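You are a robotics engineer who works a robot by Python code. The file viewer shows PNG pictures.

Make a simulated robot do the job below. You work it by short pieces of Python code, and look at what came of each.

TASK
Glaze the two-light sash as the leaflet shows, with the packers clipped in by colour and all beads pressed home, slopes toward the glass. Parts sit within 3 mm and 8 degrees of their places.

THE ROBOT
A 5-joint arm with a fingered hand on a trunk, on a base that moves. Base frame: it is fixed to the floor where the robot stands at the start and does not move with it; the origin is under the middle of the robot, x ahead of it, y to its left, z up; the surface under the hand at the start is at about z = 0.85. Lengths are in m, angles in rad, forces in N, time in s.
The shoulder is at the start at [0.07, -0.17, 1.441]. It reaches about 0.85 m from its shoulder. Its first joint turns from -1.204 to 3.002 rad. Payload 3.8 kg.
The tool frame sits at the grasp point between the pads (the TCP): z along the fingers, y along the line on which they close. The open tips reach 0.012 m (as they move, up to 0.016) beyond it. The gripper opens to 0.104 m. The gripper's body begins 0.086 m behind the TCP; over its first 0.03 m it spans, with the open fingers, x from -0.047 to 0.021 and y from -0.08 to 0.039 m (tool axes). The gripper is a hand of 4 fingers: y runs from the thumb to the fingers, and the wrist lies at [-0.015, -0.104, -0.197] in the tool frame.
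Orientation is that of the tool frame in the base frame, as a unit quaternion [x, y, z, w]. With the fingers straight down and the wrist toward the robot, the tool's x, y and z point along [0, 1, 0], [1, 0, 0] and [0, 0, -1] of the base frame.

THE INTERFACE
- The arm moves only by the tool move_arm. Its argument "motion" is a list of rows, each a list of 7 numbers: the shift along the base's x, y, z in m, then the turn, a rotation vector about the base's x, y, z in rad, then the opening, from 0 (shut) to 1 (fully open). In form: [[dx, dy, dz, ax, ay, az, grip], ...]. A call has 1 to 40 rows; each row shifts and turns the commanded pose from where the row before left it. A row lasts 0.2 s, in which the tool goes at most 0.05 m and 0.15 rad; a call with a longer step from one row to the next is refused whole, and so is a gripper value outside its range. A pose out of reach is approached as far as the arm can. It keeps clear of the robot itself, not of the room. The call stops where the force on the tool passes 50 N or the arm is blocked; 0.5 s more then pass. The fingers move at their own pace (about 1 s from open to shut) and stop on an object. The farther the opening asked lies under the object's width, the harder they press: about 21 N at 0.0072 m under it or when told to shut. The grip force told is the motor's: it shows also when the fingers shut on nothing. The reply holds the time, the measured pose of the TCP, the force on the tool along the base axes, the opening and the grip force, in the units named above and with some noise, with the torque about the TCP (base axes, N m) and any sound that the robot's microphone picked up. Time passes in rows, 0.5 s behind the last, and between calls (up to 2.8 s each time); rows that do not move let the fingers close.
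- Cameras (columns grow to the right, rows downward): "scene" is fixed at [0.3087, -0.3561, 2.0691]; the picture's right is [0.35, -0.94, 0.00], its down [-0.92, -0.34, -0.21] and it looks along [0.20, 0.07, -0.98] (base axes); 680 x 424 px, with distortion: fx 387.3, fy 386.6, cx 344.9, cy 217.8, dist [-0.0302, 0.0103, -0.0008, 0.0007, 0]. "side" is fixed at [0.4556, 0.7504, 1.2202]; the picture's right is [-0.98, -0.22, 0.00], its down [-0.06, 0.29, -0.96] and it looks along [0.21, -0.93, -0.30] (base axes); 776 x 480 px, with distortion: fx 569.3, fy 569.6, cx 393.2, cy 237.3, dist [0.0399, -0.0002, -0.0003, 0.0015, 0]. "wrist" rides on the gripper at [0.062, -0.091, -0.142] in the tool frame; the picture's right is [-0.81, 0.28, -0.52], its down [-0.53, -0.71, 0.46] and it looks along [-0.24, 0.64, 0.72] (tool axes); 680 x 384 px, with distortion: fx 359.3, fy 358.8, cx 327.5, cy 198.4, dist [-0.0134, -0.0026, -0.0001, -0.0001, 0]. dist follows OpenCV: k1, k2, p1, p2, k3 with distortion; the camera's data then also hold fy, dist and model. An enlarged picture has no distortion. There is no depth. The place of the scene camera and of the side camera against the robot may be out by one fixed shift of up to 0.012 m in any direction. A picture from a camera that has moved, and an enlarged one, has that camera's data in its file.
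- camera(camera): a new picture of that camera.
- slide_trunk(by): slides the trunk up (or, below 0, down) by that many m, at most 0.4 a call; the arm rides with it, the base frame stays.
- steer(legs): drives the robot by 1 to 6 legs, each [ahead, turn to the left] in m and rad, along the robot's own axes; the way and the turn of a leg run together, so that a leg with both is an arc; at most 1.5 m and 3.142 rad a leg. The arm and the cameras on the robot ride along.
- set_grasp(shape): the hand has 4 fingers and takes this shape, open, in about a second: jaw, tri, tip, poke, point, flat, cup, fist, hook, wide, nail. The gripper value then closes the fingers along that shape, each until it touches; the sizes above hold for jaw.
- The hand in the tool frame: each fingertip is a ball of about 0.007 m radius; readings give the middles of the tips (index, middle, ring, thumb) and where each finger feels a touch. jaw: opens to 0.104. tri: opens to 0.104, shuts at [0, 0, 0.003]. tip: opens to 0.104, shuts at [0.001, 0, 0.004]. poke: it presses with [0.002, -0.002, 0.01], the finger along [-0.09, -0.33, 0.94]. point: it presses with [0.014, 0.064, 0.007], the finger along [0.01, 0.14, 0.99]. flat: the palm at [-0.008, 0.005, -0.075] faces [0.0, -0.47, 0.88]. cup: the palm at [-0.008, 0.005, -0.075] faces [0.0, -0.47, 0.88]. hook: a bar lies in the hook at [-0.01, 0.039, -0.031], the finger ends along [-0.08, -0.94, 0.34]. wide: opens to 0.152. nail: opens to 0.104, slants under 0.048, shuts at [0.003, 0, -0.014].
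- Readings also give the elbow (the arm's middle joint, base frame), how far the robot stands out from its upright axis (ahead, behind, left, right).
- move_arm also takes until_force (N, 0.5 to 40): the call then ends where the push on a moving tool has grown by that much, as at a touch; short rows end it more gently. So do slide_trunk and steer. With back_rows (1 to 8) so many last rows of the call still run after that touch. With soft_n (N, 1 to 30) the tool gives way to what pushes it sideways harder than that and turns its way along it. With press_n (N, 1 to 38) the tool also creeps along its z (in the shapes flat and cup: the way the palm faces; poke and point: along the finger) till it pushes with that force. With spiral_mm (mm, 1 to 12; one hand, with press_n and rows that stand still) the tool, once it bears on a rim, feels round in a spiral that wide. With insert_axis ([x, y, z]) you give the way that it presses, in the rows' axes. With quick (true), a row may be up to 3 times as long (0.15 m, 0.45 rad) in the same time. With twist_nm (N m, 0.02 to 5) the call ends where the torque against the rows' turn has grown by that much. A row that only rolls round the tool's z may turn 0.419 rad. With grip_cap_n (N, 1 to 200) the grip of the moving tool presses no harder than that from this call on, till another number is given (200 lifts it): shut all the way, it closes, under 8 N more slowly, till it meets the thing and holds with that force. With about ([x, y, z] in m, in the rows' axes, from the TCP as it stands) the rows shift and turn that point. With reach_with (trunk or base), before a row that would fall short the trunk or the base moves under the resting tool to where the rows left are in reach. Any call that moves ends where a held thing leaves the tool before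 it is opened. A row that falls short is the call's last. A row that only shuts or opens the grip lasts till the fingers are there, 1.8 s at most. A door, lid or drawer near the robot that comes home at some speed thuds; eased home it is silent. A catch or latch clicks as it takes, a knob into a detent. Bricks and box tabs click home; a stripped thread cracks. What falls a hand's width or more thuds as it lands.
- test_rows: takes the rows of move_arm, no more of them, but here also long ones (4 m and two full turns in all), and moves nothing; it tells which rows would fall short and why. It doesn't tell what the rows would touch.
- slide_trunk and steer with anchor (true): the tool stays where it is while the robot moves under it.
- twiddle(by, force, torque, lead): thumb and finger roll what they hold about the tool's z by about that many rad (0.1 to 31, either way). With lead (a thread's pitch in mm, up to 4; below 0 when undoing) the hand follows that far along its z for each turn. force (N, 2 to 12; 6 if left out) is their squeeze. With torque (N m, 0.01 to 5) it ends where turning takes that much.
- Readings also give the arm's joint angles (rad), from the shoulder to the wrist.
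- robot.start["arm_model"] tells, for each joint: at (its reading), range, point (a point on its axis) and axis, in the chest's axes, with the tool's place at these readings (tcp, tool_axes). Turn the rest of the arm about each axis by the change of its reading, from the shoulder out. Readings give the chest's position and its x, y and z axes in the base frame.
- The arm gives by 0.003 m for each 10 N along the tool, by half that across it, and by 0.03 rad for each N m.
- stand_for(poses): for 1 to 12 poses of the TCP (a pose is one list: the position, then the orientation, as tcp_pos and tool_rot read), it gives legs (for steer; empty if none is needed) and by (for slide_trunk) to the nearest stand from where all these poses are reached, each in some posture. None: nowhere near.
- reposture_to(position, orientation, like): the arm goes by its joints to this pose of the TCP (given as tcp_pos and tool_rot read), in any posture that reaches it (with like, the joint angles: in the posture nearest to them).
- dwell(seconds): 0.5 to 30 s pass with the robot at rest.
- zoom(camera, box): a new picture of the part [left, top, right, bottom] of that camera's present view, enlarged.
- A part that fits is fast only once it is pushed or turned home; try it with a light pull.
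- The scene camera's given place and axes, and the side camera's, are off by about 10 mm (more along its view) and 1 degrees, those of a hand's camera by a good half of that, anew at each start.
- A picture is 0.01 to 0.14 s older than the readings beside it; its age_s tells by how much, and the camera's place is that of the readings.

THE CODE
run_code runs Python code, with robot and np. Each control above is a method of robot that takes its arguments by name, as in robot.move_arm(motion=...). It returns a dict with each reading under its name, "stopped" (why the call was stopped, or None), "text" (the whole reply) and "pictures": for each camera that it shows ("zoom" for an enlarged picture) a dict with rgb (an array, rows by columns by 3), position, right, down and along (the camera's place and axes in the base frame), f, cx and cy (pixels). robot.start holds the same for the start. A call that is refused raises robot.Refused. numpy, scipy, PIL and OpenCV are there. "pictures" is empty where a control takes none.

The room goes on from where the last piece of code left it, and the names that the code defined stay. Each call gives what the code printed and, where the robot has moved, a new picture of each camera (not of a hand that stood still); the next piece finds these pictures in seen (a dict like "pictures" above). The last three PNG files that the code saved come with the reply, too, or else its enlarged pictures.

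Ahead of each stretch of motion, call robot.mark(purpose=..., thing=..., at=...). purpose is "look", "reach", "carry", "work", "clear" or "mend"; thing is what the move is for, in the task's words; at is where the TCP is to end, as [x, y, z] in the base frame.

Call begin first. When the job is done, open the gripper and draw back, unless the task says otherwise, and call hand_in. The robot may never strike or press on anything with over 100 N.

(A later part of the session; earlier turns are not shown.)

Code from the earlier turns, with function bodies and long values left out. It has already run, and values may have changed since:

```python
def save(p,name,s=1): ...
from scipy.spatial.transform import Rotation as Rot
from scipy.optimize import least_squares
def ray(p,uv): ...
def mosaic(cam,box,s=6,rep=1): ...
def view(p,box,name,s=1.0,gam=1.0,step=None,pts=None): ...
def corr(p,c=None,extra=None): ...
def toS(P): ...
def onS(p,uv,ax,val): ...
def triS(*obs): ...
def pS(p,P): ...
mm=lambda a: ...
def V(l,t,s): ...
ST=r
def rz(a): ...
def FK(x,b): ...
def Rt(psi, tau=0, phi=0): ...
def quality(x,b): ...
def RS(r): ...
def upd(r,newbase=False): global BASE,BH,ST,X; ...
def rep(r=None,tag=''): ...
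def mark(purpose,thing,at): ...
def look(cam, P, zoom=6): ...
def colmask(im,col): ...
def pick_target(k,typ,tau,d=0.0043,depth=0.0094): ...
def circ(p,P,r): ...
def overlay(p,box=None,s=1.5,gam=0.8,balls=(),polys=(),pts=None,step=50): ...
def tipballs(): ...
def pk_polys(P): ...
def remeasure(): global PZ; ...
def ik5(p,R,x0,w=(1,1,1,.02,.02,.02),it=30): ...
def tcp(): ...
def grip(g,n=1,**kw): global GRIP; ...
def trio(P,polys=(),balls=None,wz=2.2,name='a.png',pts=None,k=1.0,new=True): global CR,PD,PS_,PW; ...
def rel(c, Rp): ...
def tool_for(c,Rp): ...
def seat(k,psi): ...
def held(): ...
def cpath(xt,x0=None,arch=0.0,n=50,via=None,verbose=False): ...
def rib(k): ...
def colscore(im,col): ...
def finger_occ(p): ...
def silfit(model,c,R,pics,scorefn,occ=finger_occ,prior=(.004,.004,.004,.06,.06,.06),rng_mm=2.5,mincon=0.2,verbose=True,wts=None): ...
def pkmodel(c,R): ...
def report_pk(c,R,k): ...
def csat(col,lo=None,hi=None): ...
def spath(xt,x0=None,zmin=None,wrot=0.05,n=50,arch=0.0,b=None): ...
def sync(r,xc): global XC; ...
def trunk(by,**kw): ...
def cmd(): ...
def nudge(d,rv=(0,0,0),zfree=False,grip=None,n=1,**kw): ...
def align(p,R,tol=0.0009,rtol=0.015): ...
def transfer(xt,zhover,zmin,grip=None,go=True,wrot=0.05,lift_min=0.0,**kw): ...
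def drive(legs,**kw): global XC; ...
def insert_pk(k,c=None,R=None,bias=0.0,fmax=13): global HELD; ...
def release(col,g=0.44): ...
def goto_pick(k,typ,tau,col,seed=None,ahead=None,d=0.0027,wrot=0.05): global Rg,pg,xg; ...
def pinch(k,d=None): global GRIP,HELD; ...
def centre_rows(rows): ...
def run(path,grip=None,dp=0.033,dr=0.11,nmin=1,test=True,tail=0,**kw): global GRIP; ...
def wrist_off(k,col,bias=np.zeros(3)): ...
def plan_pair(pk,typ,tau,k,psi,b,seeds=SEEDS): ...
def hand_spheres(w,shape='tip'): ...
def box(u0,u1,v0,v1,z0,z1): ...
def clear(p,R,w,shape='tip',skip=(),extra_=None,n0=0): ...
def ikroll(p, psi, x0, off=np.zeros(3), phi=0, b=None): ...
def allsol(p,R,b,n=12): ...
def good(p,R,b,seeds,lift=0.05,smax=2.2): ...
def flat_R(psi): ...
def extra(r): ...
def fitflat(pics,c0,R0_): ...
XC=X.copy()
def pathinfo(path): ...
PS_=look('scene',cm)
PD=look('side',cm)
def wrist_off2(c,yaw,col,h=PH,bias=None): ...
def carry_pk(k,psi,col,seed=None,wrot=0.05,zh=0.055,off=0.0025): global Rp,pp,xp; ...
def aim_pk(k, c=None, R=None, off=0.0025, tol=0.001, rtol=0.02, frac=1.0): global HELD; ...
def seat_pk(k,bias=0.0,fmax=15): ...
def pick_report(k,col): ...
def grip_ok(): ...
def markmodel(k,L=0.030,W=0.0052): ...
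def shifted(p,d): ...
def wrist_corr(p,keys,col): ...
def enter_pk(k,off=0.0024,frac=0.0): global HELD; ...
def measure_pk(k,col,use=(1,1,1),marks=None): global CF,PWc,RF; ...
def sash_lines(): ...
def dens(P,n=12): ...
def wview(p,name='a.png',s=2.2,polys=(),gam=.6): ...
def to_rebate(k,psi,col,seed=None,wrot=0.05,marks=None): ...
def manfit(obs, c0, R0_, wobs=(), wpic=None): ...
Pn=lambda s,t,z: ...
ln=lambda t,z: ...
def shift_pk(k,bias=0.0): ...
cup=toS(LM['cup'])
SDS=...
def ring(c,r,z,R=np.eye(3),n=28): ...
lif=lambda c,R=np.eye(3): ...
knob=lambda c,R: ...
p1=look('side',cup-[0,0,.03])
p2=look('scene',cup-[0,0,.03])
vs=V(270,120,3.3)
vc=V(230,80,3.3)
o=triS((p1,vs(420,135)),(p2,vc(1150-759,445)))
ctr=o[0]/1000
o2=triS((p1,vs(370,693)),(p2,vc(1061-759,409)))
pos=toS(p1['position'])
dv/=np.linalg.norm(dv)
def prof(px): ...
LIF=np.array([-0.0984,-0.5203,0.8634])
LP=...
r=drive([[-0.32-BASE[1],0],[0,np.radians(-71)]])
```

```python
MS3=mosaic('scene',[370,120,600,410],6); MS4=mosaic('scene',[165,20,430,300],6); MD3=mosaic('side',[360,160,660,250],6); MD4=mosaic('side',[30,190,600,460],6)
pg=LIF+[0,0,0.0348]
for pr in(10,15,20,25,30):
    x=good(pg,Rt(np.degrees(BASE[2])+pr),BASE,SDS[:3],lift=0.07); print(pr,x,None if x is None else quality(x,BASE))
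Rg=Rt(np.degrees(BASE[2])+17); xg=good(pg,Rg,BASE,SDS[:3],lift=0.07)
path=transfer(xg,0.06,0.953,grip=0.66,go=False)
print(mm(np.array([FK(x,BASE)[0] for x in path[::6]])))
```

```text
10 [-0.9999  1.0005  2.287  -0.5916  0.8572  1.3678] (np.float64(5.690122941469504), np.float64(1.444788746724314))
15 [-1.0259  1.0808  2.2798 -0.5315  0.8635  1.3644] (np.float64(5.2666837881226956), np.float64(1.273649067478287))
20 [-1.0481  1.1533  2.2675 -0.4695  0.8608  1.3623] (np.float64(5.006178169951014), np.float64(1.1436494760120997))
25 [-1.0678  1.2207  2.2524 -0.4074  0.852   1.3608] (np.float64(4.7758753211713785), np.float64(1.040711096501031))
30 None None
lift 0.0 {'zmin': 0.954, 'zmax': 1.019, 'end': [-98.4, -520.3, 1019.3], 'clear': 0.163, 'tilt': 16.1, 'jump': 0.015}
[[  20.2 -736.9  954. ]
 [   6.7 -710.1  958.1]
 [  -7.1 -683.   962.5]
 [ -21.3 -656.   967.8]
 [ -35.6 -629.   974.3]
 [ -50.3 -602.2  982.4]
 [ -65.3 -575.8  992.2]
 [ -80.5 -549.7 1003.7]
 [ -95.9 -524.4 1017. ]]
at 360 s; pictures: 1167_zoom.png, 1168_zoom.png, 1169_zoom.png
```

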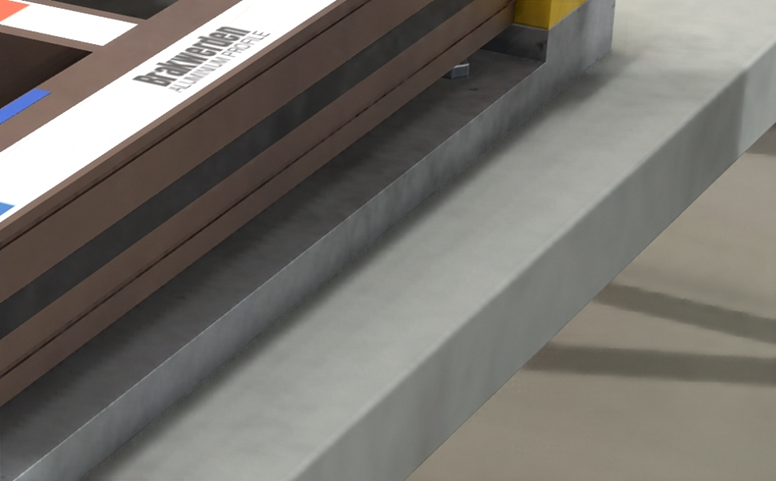

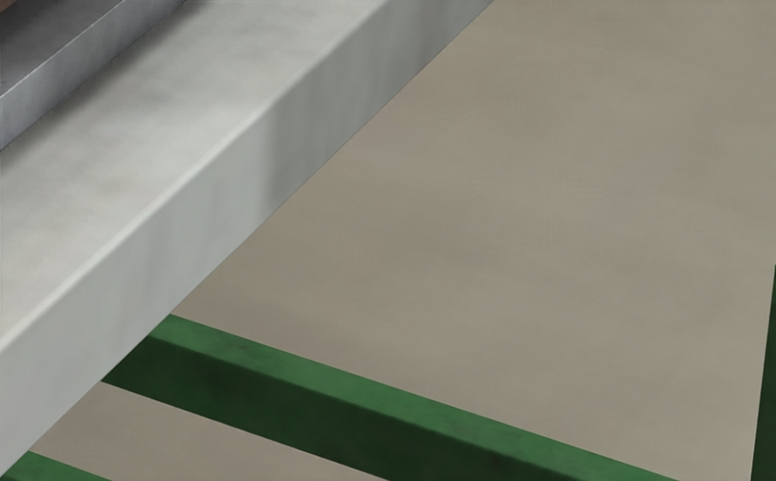

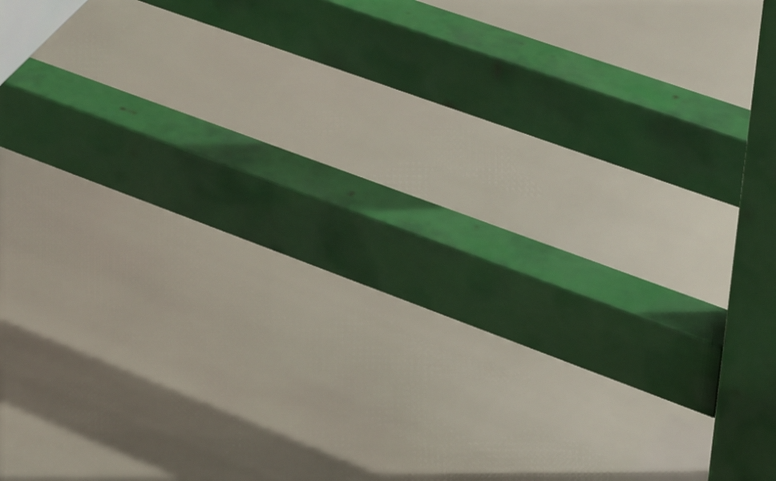

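```python
transfer(xg,0.06,0.953,grip=0.66); align(pg,Rg)
trunk(0.950-cmd()[0][2]); rep(); print(ST['fingertips'])
trio(LIF+[0,0,0.05],polys=lif(LIF),k=1.5,wz=1.6)
```

```text
lift 0.0 {'zmin': 0.954, 'zmax': 1.019, 'end': [-98.4, -520.3, 1019.3], 'clear': 0.163, 'tilt': 16.1, 'jump': 0.015}
   band -3.0..3.5 mm
 t 364.0 tcp [ -98.1 -520.1 1019.5] fk [ -97.8 -520.2 1018.8] F [ 0.1 -0.2 -0.6] w 0.0704 g 0.1 zc 1.4845  
 t 365.4 tcp [ -97.2 -520.8  949.2] fk [ -97.1 -521.   949.3] F [-0.7 -0.9  0.6] w 0.0704 g 0.0 zc 1.4155  
[[0.0082, 0.0412, 0.0036], [-0.0089, 0.0421, 0.0041], [-0.0246, -0.0065, -0.0548], [-0.0004, -0.0415, 0.003]]
at 365 s; pictures: scene, wrist, side, a.png
```

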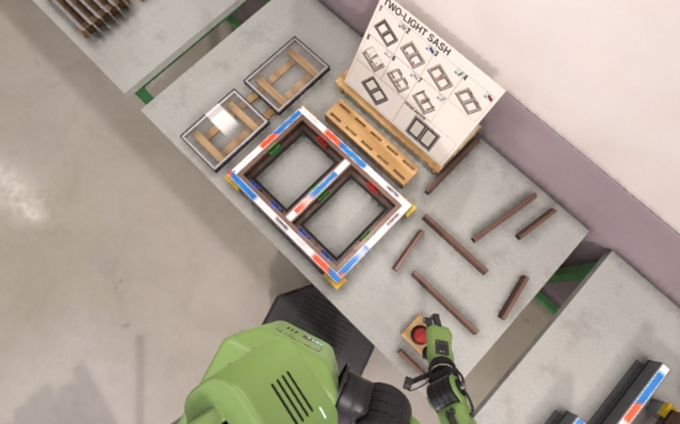

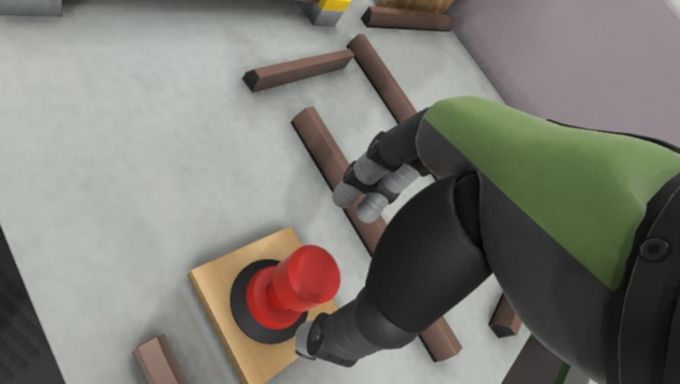

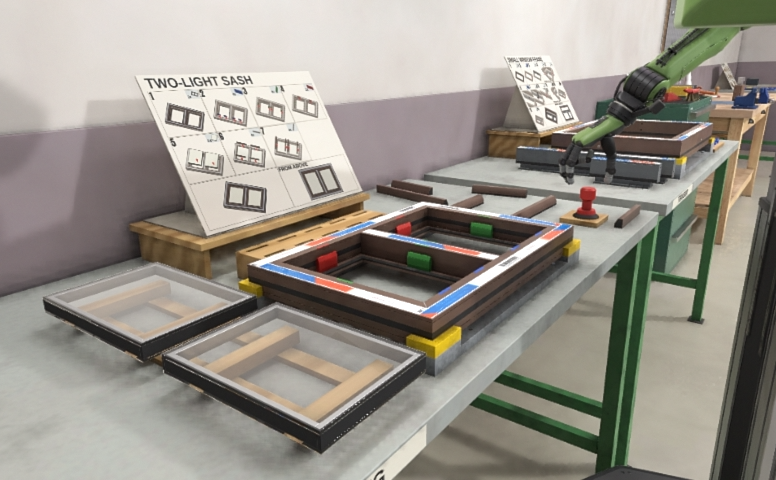

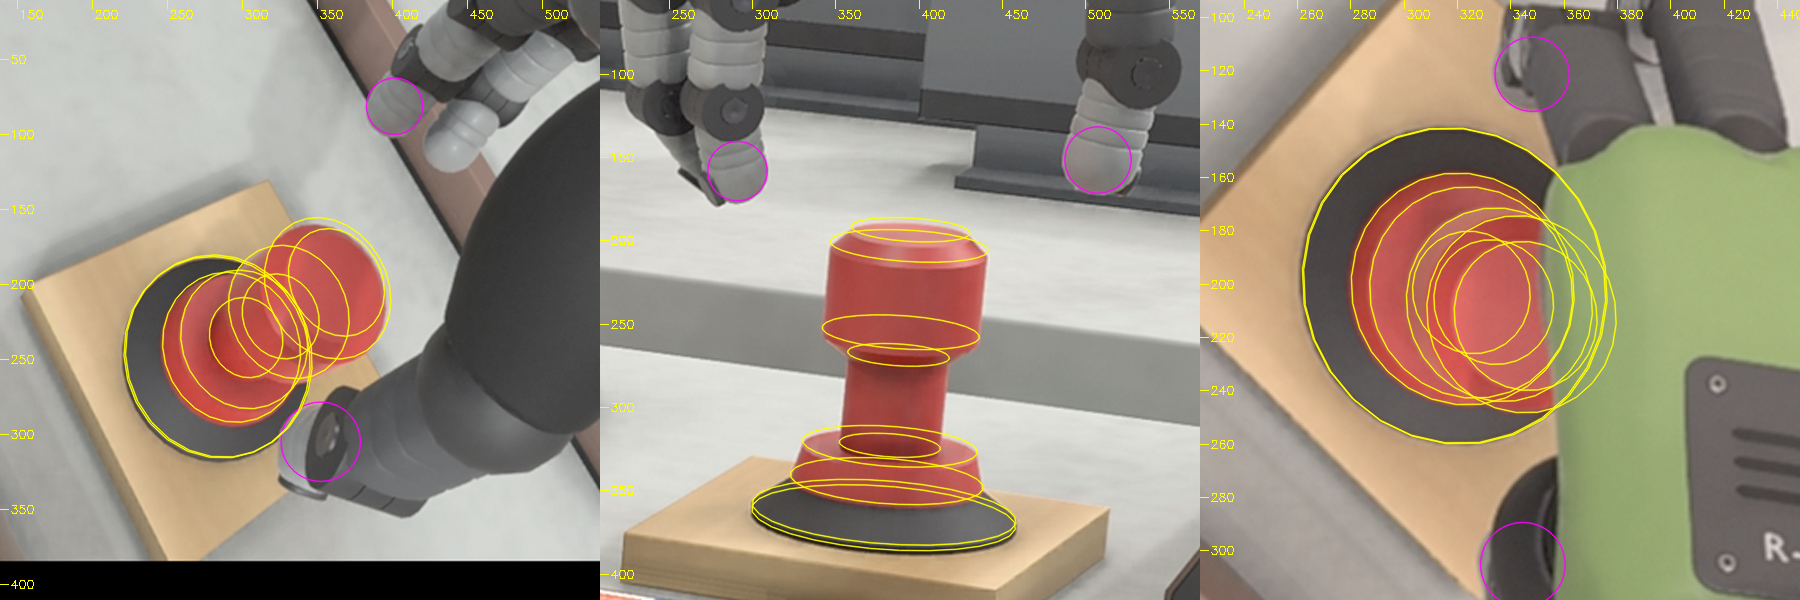

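```python
LP=[(r_,z-0.001*(z>0.03)) for r_,z in LP]
trunk(0.8975-cmd()[0][2]); rep()
r=grip(0.0); rep(); print(ST['fingertips'])
trio(LIF+[0,0,0.04],polys=lif(LIF),k=1.3,wz=1.6)
```

```text
t 366.6 tcp [ -97.1 -520.7  898. ] fk [ -97.4 -520.7  897.6] F [ 0.7 -0.  -0.6] w 0.0704 g 0.1 zc 1.3641  
 t 369.3 tcp [ -97.1 -520.7  896.3] fk [ -97.7 -520.7  896.4] F [0.2 0.1 1.4] w 0.0139 g 14.8 zc 1.3635  {'touch': [[0.0076, 0.0096, -0.0006], [-0.0058, 0.0076, 0.0028], None, [0.0003, -0.0137, -0.0027]]}
[[0.0098, 0.0121, 0.004], [-0.0092, 0.0099, 0.0025], [-0.0255, -0.0069, -0.0614], [-0.0003, -0.0166, 0.0015]]
at 369 s; pictures: scene, wrist, side, a.png
```

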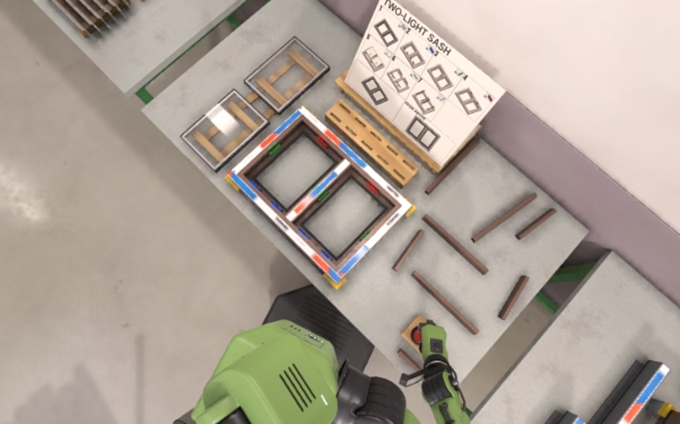

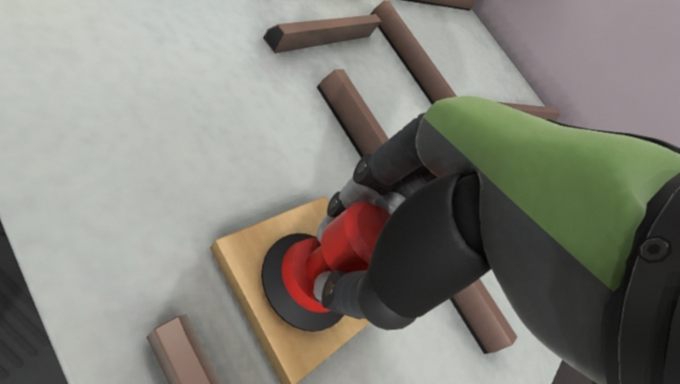

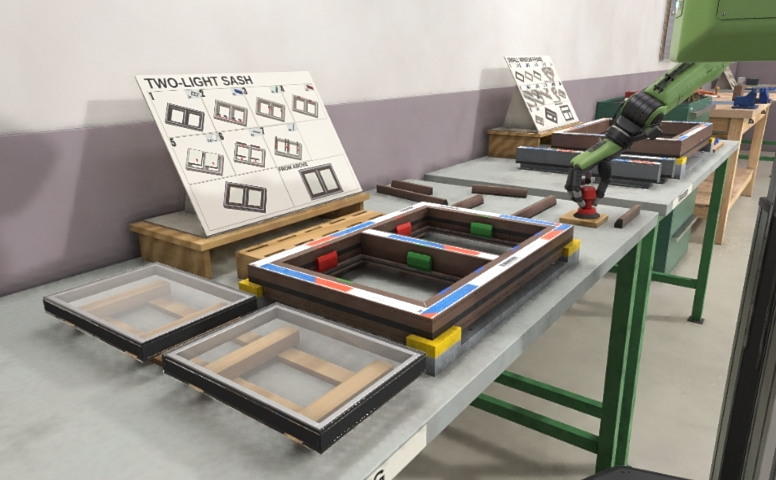

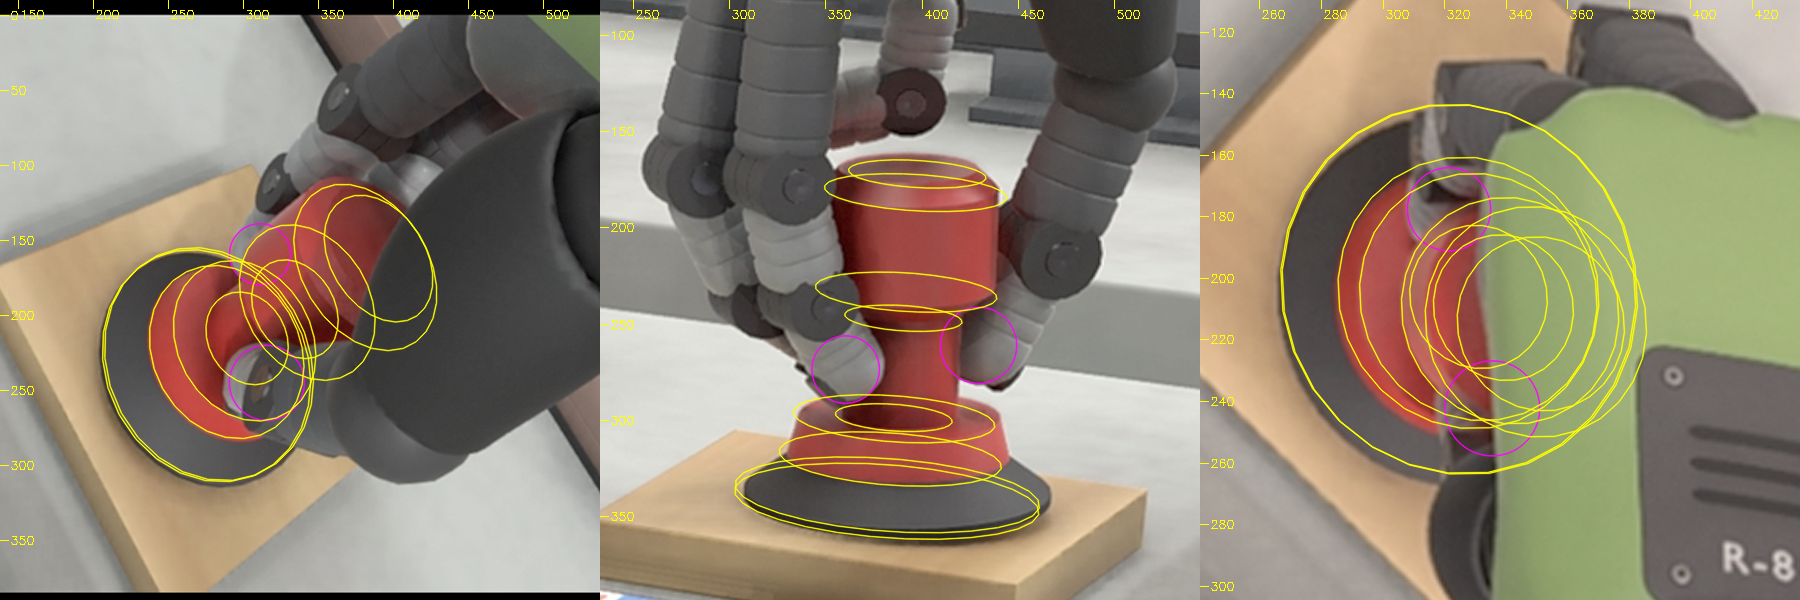

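```python
PANE={'A':np.array([0.2154,0.3705,0.9001]),'B':np.array([-0.0651,0.3705,0.9001])}
mark('carry','suction lifter',PANE['B']+[0,0,0.035])
trunk(0.085); rep()
c0=LIF+[0,0,0.085]
trio(c0+[0,0,0.035],polys=lif(c0),k=1.0,wz=1.6)
save(np.hstack([view(PD,[270,110,500,390],None,3.3,.7,20),view(PS_,[230,80,460,360],None,3.3,.7,20)]),'b.png')
```

```text
t 370.8 tcp [ -98.  -520.8  981. ] fk [ -98.  -521.   981.2] F [-0.  -1.   0.1] w 0.0135 g 21.0 zc 1.4479  {'touch': [[0.0069, 0.0102, 0.0001], [-0.005, 0.0071, 0.0032], None, [0.0013, -0.0137, -0.0025]]}
at 371 s; pictures: scene, wrist, side, a.png, b.png
```

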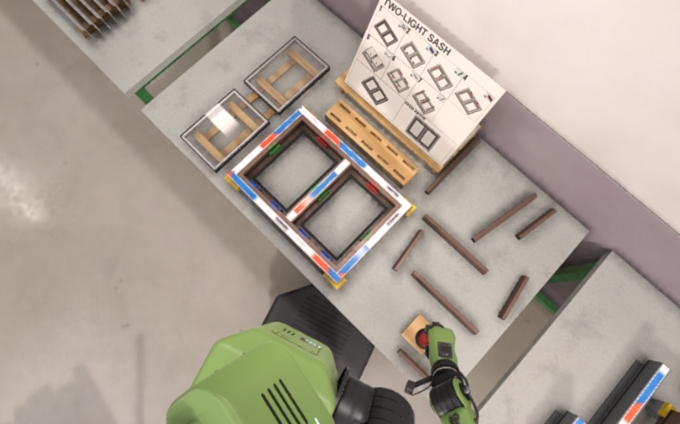

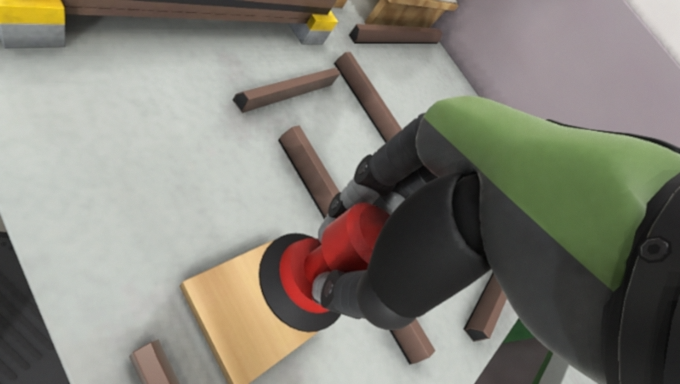

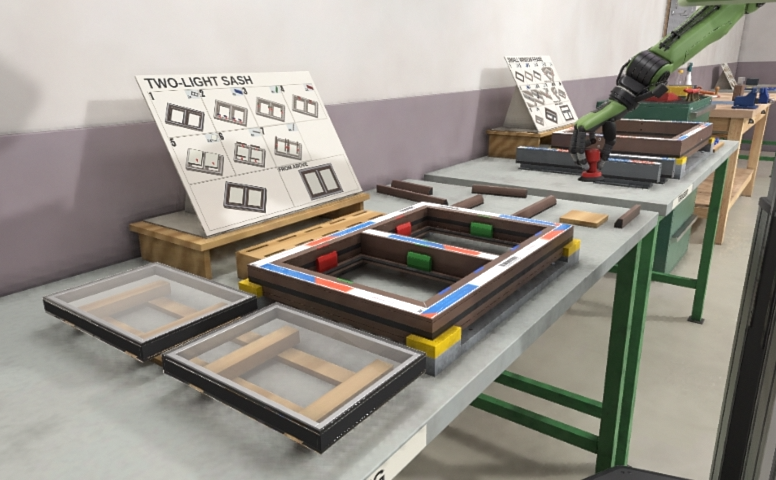

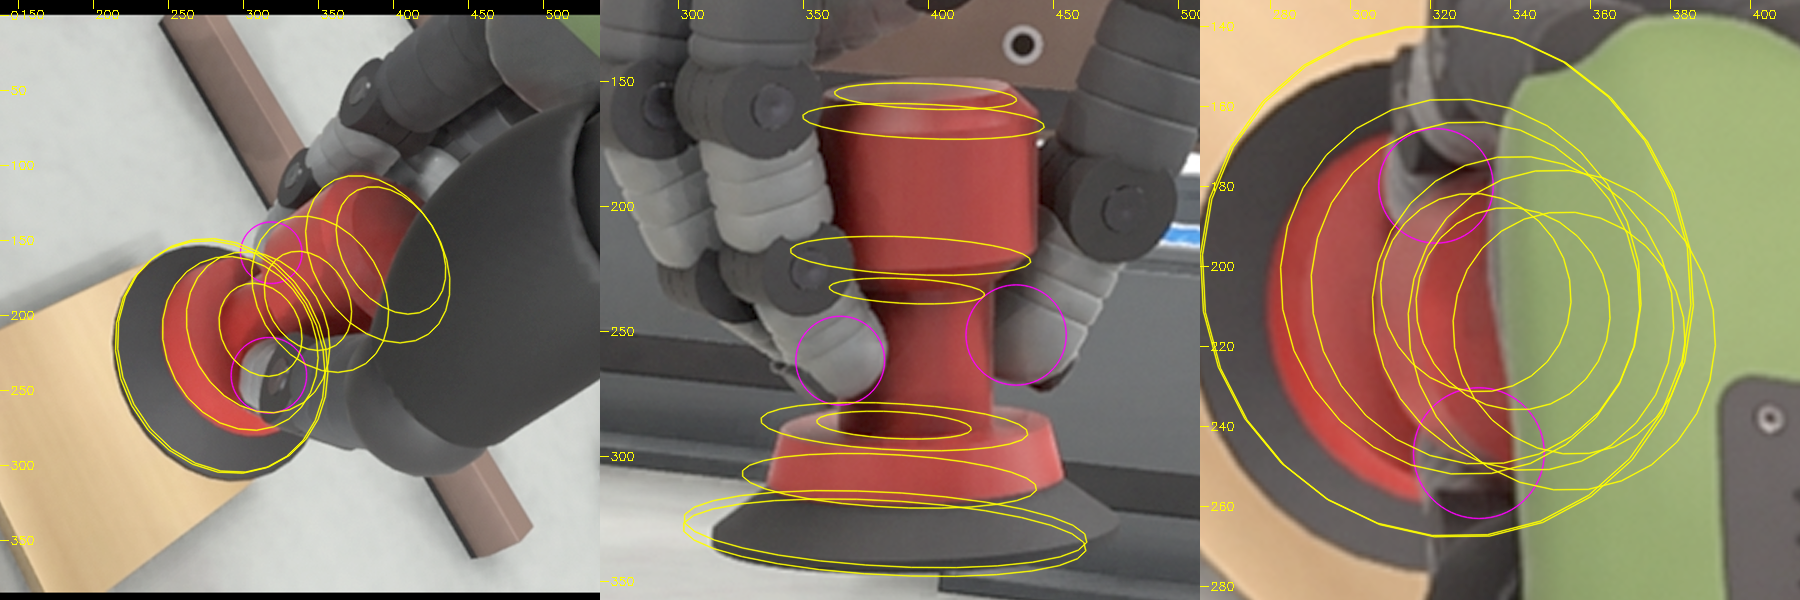

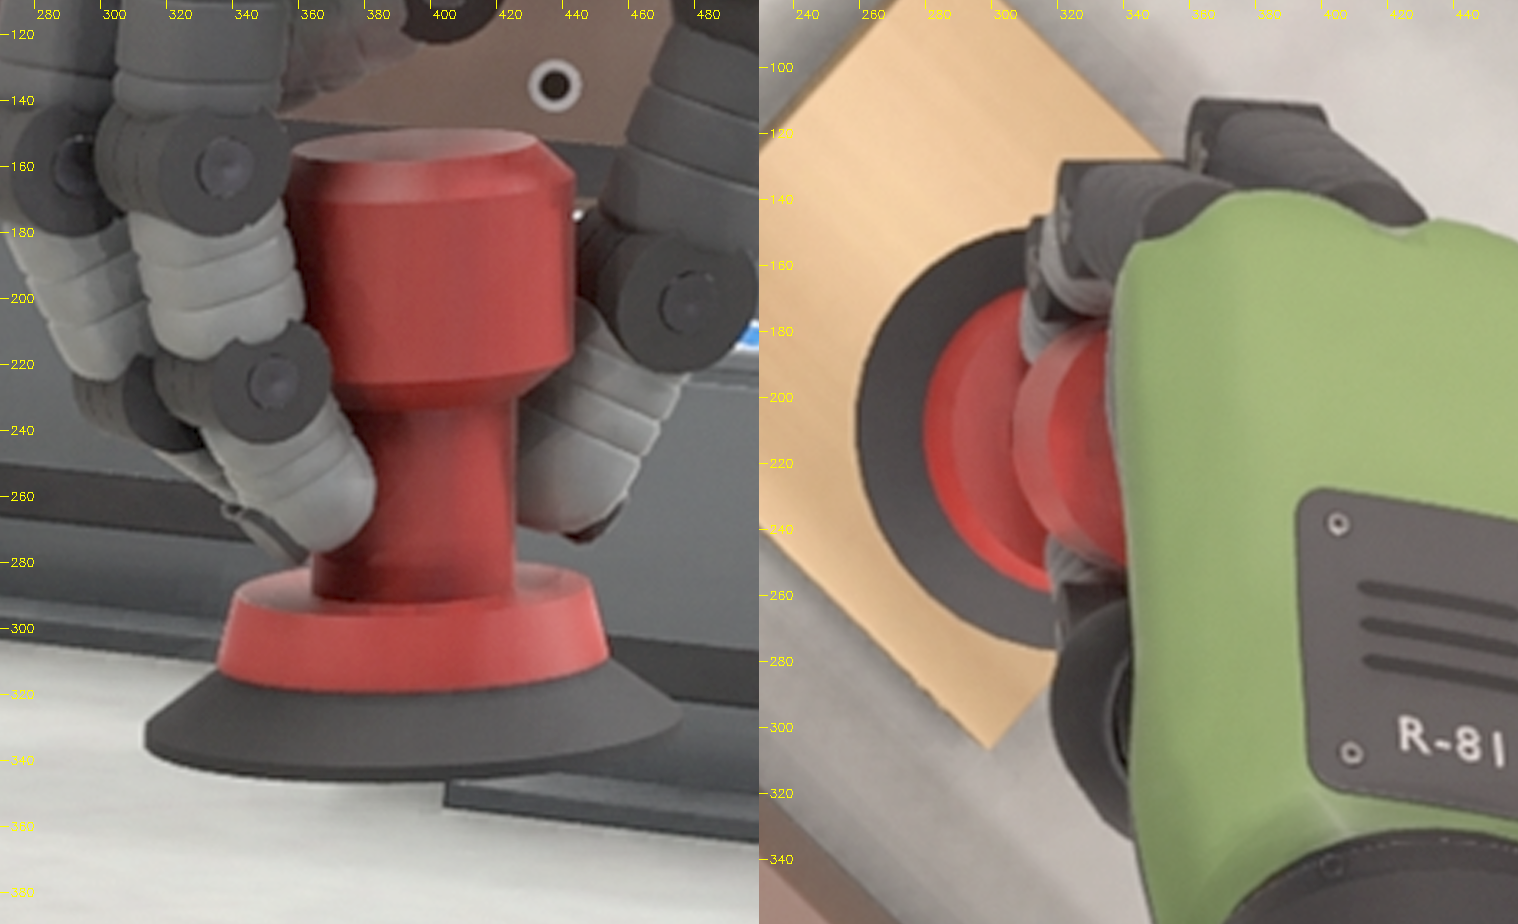

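```python
def ringfit(obs,c0,R0_=np.eye(3)):
    def f(x):
        R=Rot.from_rotvec(np.r_[x[3:5],0]).as_matrix()@R0_; c=c0+x[:3]; r=[]
        for p,i,pts in obs:
            U=pS(p,ring(c,*LP[i],R,180)); ppm=circ(p,c,.001)[1]; D=np.roll(U,-1,0)-U
            for q in pts:
                t=np.clip(((q-U)*D).sum(1)/(D*D).sum(1),0,1); E=U+t[:,None]*D-q; j=np.argmin((E*E).sum(1)); r.append((D[j,0]*E[j,1]-D[j,1]*E[j,0])/np.linalg.norm(D[j])/ppm)
        return np.array(r)
    s=least_squares(f,np.zeros(5),x_scale=[.001]*3+[.02]*2,diff_step=None); print('res',np.abs(s.fun).mean().round(2),np.abs(s.fun).max().round(2),np.degrees(s.x[3:]).round(2))
    return c0+s.x[:3],Rot.from_rotvec(np.r_[s.x[3:5],0]).as_matrix()@R0_
vs=V(270,110,3.3); vc=V(230,80,3.3); S=lambda *a:[np.array(vs(*q)).ravel() for q in a]; C_=lambda *a:[np.array(vc(q[0]-759,q[1])).ravel() for q in a]
obs=[(PD,8,S((146,745),(300,774),(420,779),(560,765),(680,722))),(PD,6,S((218,670),(330,689),(420,690),(520,683),(608,656))),(PD,2,S((335,383),(420,384),(520,373),(572,353))),(PD,0,S((292,152),(410,129),(535,140),(420,161))),
(PS_,7,C_((857,440),(880,330),(960,246),(1020,229),(900,560),(980,633),(1050,650))),(PS_,6,C_((924,430),(950,335),(1020,289),(960,535),(1040,590))),(PS_,2,C_((1014,450),(1030,380),(1050,535)))]
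cl,Rl=ringfit(obs,c0+[-0.004,-0.002,0.001],Rot.from_rotvec([-0.05,0.07,0]).as_matrix()); print(mm(cl),Rl[:,2])
R=RS(ST); LH=(R.T@(cl-tcp()),R.T@Rl[:,2]); print(mm(LH[0]),LH[1])
trio(c0+[0,0,0.035],polys=lif(cl,Rl),k=1.0,new=False)
```

```text
res 0.21 0.76 [2.7  1.17]
[-102.9 -521.3  948.9] [0.0902 0.0031 0.9959]
[ 2.4 -4.2 32.2] [-0.0473  0.0747 -0.9961]
at 371 s; pictures: a.png
```

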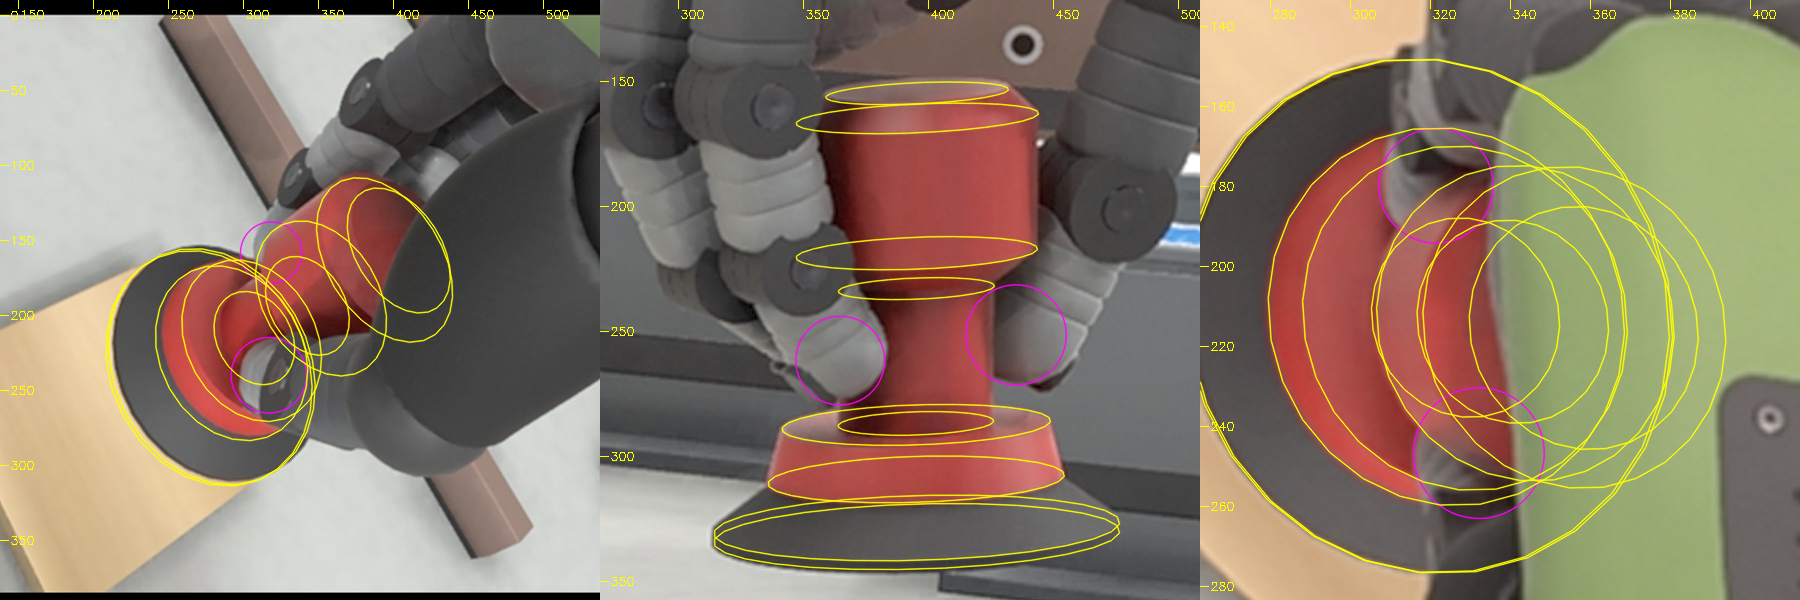

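```python
def frame_from_axis(z):
    x=np.array([0,1.,0]); x=x-z*(x@z); x/=np.linalg.norm(x); return np.c_[x,np.cross(z,x),z]
HELD=(LH[0],frame_from_axis(LH[1]))
LIGHT={'L':np.array([0,0.10995,0.904]),'R':np.array([0,-0.1095,0.904])}
for psi in(90,100,110,120):
  for xr in(0.29,0.33,0.37):
    out=[]
    for n,c in(('B',PANE['B']),('L',LIGHT['L']),('A',PANE['A'])):
        b=np.array([-0.405,c[1]-xr,np.pi/2]); x=good(*tool_for(c,rz(np.radians(psi))),b,SDS[:2],lift=0.03)
        out.append(f'{n}:'+('None' if x is None else f'{x.round(2).tolist()} q{quality(x,b)[1]:.1f}'))
    print(psi,xr,*out)
```

```text
90 0.29 B:[-0.82, 0.95, 2.12, -0.59, 0.92, 1.42] q1.9 L:[-0.83, 1.03, 1.88, -0.35, 1.01, 1.45] q1.2 A:[-0.84, 1.33, 1.19, 0.34, 1.3, 1.41] q0.9
90 0.33 B:[-0.84, 1.3, 2.25, -0.72, 1.27, 1.35] q1.7 L:[-0.84, 1.25, 1.98, -0.44, 1.22, 1.4] q1.2 A:[-0.84, 1.43, 1.23, 0.3, 1.4, 1.38] q1.0
90 0.37 B:[-0.85, 1.64, 2.28, -0.75, 1.61, 1.31] q1.2 L:[-0.85, 1.49, 2.02, -0.49, 1.46, 1.36] q1.1 A:[-0.85, 1.55, 1.25, 0.29, 1.52, 1.35] q1.1
100 0.29 B:[-0.89, 1.11, 2.11, -0.45, 0.95, 1.41] q1.3 L:[-0.89, 1.15, 1.86, -0.2, 0.99, 1.44] q0.9 A:[-0.87, 1.38, 1.13, 0.52, 1.22, 1.39] q1.0
100 0.33 B:[-0.87, 1.35, 2.18, -0.53, 1.19, 1.36] q1.3 L:[-0.87, 1.32, 1.92, -0.27, 1.16, 1.4] q1.0 A:[-0.86, 1.47, 1.16, 0.49, 1.31, 1.36] q1.0
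100 0.37 B:[-0.85, 1.59, 2.2, -0.55, 1.43, 1.33] q1.1 L:[-0.86, 1.5, 1.95, -0.3, 1.34, 1.37] q1.0 A:[-0.85, 1.58, 1.17, 0.48, 1.42, 1.33] q1.2
110 0.29 B:[-0.94, 1.24, 2.07, -0.3, 0.94, 1.4] q1.0 L:[-0.93, 1.26, 1.83, -0.06, 0.96, 1.43] q0.7 A:[-0.9, 1.44, 1.07, 0.69, 1.14, 1.37] q1.0
110 0.33 B:[-0.9, 1.41, 2.11, -0.34, 1.12, 1.37] q1.0 L:[-0.9, 1.4, 1.86, -0.1, 1.1, 1.4] q0.8 A:[-0.88, 1.52, 1.09, 0.68, 1.23, 1.34] q1.1
110 0.37 B:[-0.86, 1.61, 2.12, -0.36, 1.31, 1.34] q1.0 L:[-0.88, 1.54, 1.88, -0.12, 1.25, 1.37] q0.9 A:[-0.86, 1.62, 1.09, 0.68, 1.33, 1.31] q1.3
120 0.29 B:[-0.98, 1.35, 2.03, -0.15, 0.9, 1.4] q0.8 L:[-0.97, 1.35, 1.79, 0.09, 0.91, 1.42] q0.7 A:[-0.93, 1.5, 1.0, 0.87, 1.06, 1.35] q1.1
120 0.33 B:[-0.93, 1.49, 2.05, -0.17, 1.06, 1.37] q0.9 L:[-0.93, 1.47, 1.81, 0.06, 1.04, 1.39] q0.7 A:[-0.9, 1.58, 1.01, 0.86, 1.15, 1.32] q1.3
120 0.37 B:[-0.88, 1.65, 2.05, -0.17, 1.22, 1.34] q1.0 L:[-0.9, 1.6, 1.81, 0.06, 1.17, 1.36] q0.8 A:[-0.87, 1.67, 1.0, 0.88, 1.24, 1.28] q1.5
at 371 s; pictures: none, as the robot has not moved
```

```python
r=drive([[0,np.pi/2-BASE[2]],[0.04-BASE[1],0]])
PSI=105
pg,Rg=tool_for(PANE['B'],rz(np.radians(PSI))); xg=good(pg,Rg,BASE,SDS[:2],lift=0.05); print(xg)
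transfer(xg,0.05,0.965); align(pg,Rg)
c,Rl=held(); print(mm(c),Rl[:,2])
trunk(-(c[2]-0.9001-0.012)); rep(); c,Rl=held(); print(mm(c),Rl[:,2])
trio(c+[0,0,0.025],polys=lif(c,Rl),k=1.5,wz=1.6,pts=[PANE['B']])
```

```text
base [-0.4045  0.0492] 90.19
 t 376.1 tcp [-119.5  281.9  980.3] fk [-119.8  281.9  981.4] F [-0.6  0.2 -1. ] w 0.0135 g 20.8 zc 1.448  {'touch': [[0.0066, 0.01, 0.0004], [-0.005, 0.0074, 0.004], None, [0.0023, -0.0138, -0.0022]]}
[-0.8924  1.3248  2.1314 -0.424   1.0994  1.3767]
lift 0.0 {'zmin': 0.982, 'zmax': 1.004, 'end': [-64.7, 372.4, 1004.0], 'clear': 0.194, 'tilt': 5.1, 'jump': 0.006}
   band -2.5..3.5 mm
 t 377.6 tcp [ -64.4  368.5 1004. ] fk [ -64.5  370.1 1004.4] F [-0.6  0.4 -0.6] w 0.0136 g 20.3 zc 1.4496  {'touch': [[0.0065, 0.0099, -0.0001], [-0.0058, 0.0071, 0.0028], None, [0.0011, -0.0135, -0.001]]}
aligned t 378.3 tcp [ -65.   371.1 1006.7] fk [ -64.9  372.2 1006.6] F [ 0.4 -1.  -0.8] w 0.0136 g 21.0 zc 1.4482  {'touch': [[0.007, 0.0098, 0.0002], [-0.0059, 0.0067, 0.003], None, [0.0011, -0.0132, -0.0017]]}
[-65.3 369.6 974.1] [-0.0024  0.0042  1.    ]
 t 379.6 tcp [-63.7 371.1 944.2] fk [-64.7 372.1 944.6] F [-0.2  0.1  0.1] w 0.0136 g 21.3 zc 1.3859  {'touch': [[0.007, 0.0103, -0.0005], [-0.0064, 0.0068, 0.0031], None, [0.001, -0.0144, -0.0023]]}
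[-64.5 369.5 911.9] [-0.0025  0.0042  1.    ]
at 380 s; pictures: scene, wrist, side, a.png
```

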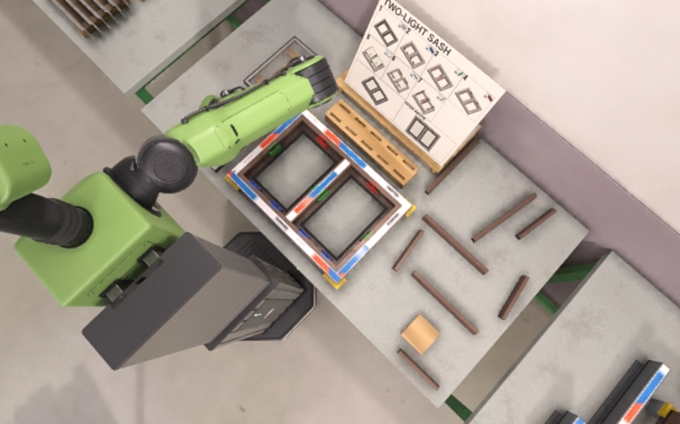

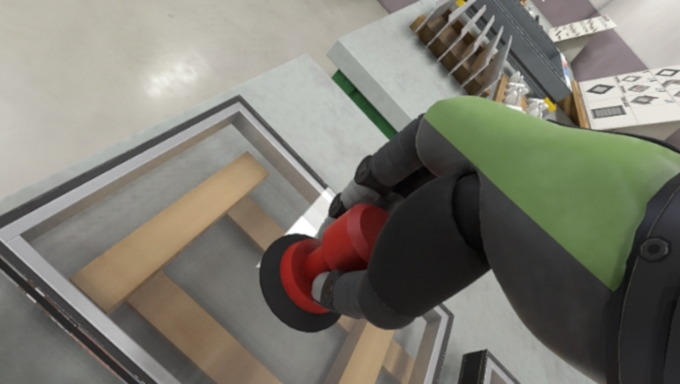

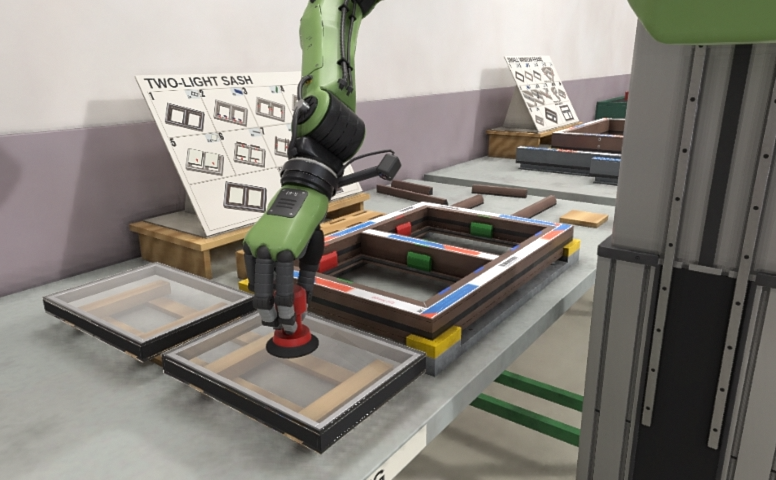

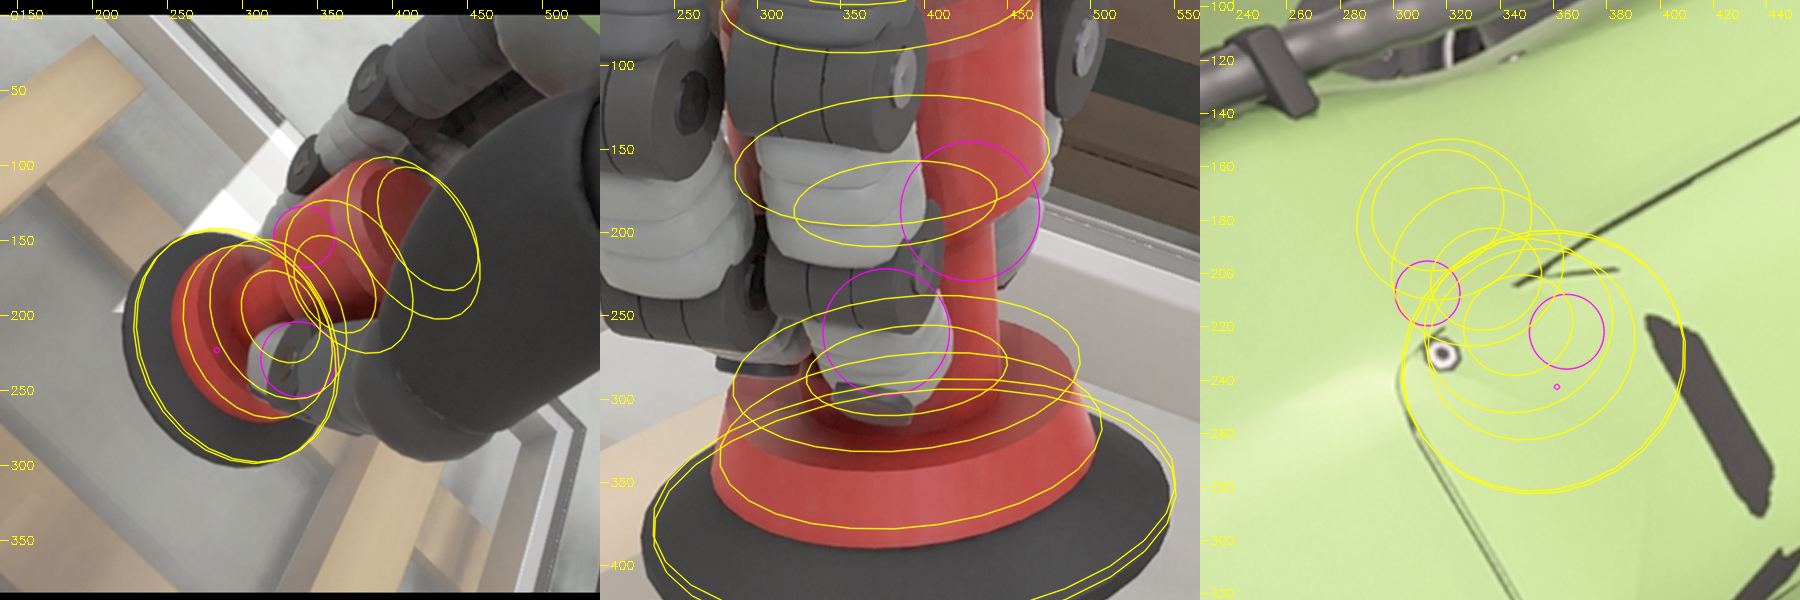

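```python
def pane_pts(c,R=np.eye(3),t=0.024,a=0.1204,b=0.0856):
    return np.array([[-a,-b,0],[a,-b,0],[a,b,0],[-a,b,0],[-a,-b,-t],[a,-b,-t],[a,b,-t],[-a,b,-t]])@R.T+c
def pane_polys(c,R=np.eye(3)): P=pane_pts(c,R); return [P[:4],P[4:]]
PD=look('side',c+[0,0,0.01],5); q=look('wrist',c,1.02)
save(overlay(PD,[170,40,610,420],3,polys=lif(c,Rl),gam=.6),'a.png')
wview(q,'b.png',polys=pane_polys(PANE['B'])+pane_polys(PANE['A'])+lif(c,Rl)[-1:],gam=.8)
```

```text
at 380 s; pictures: a.png, b.png
```

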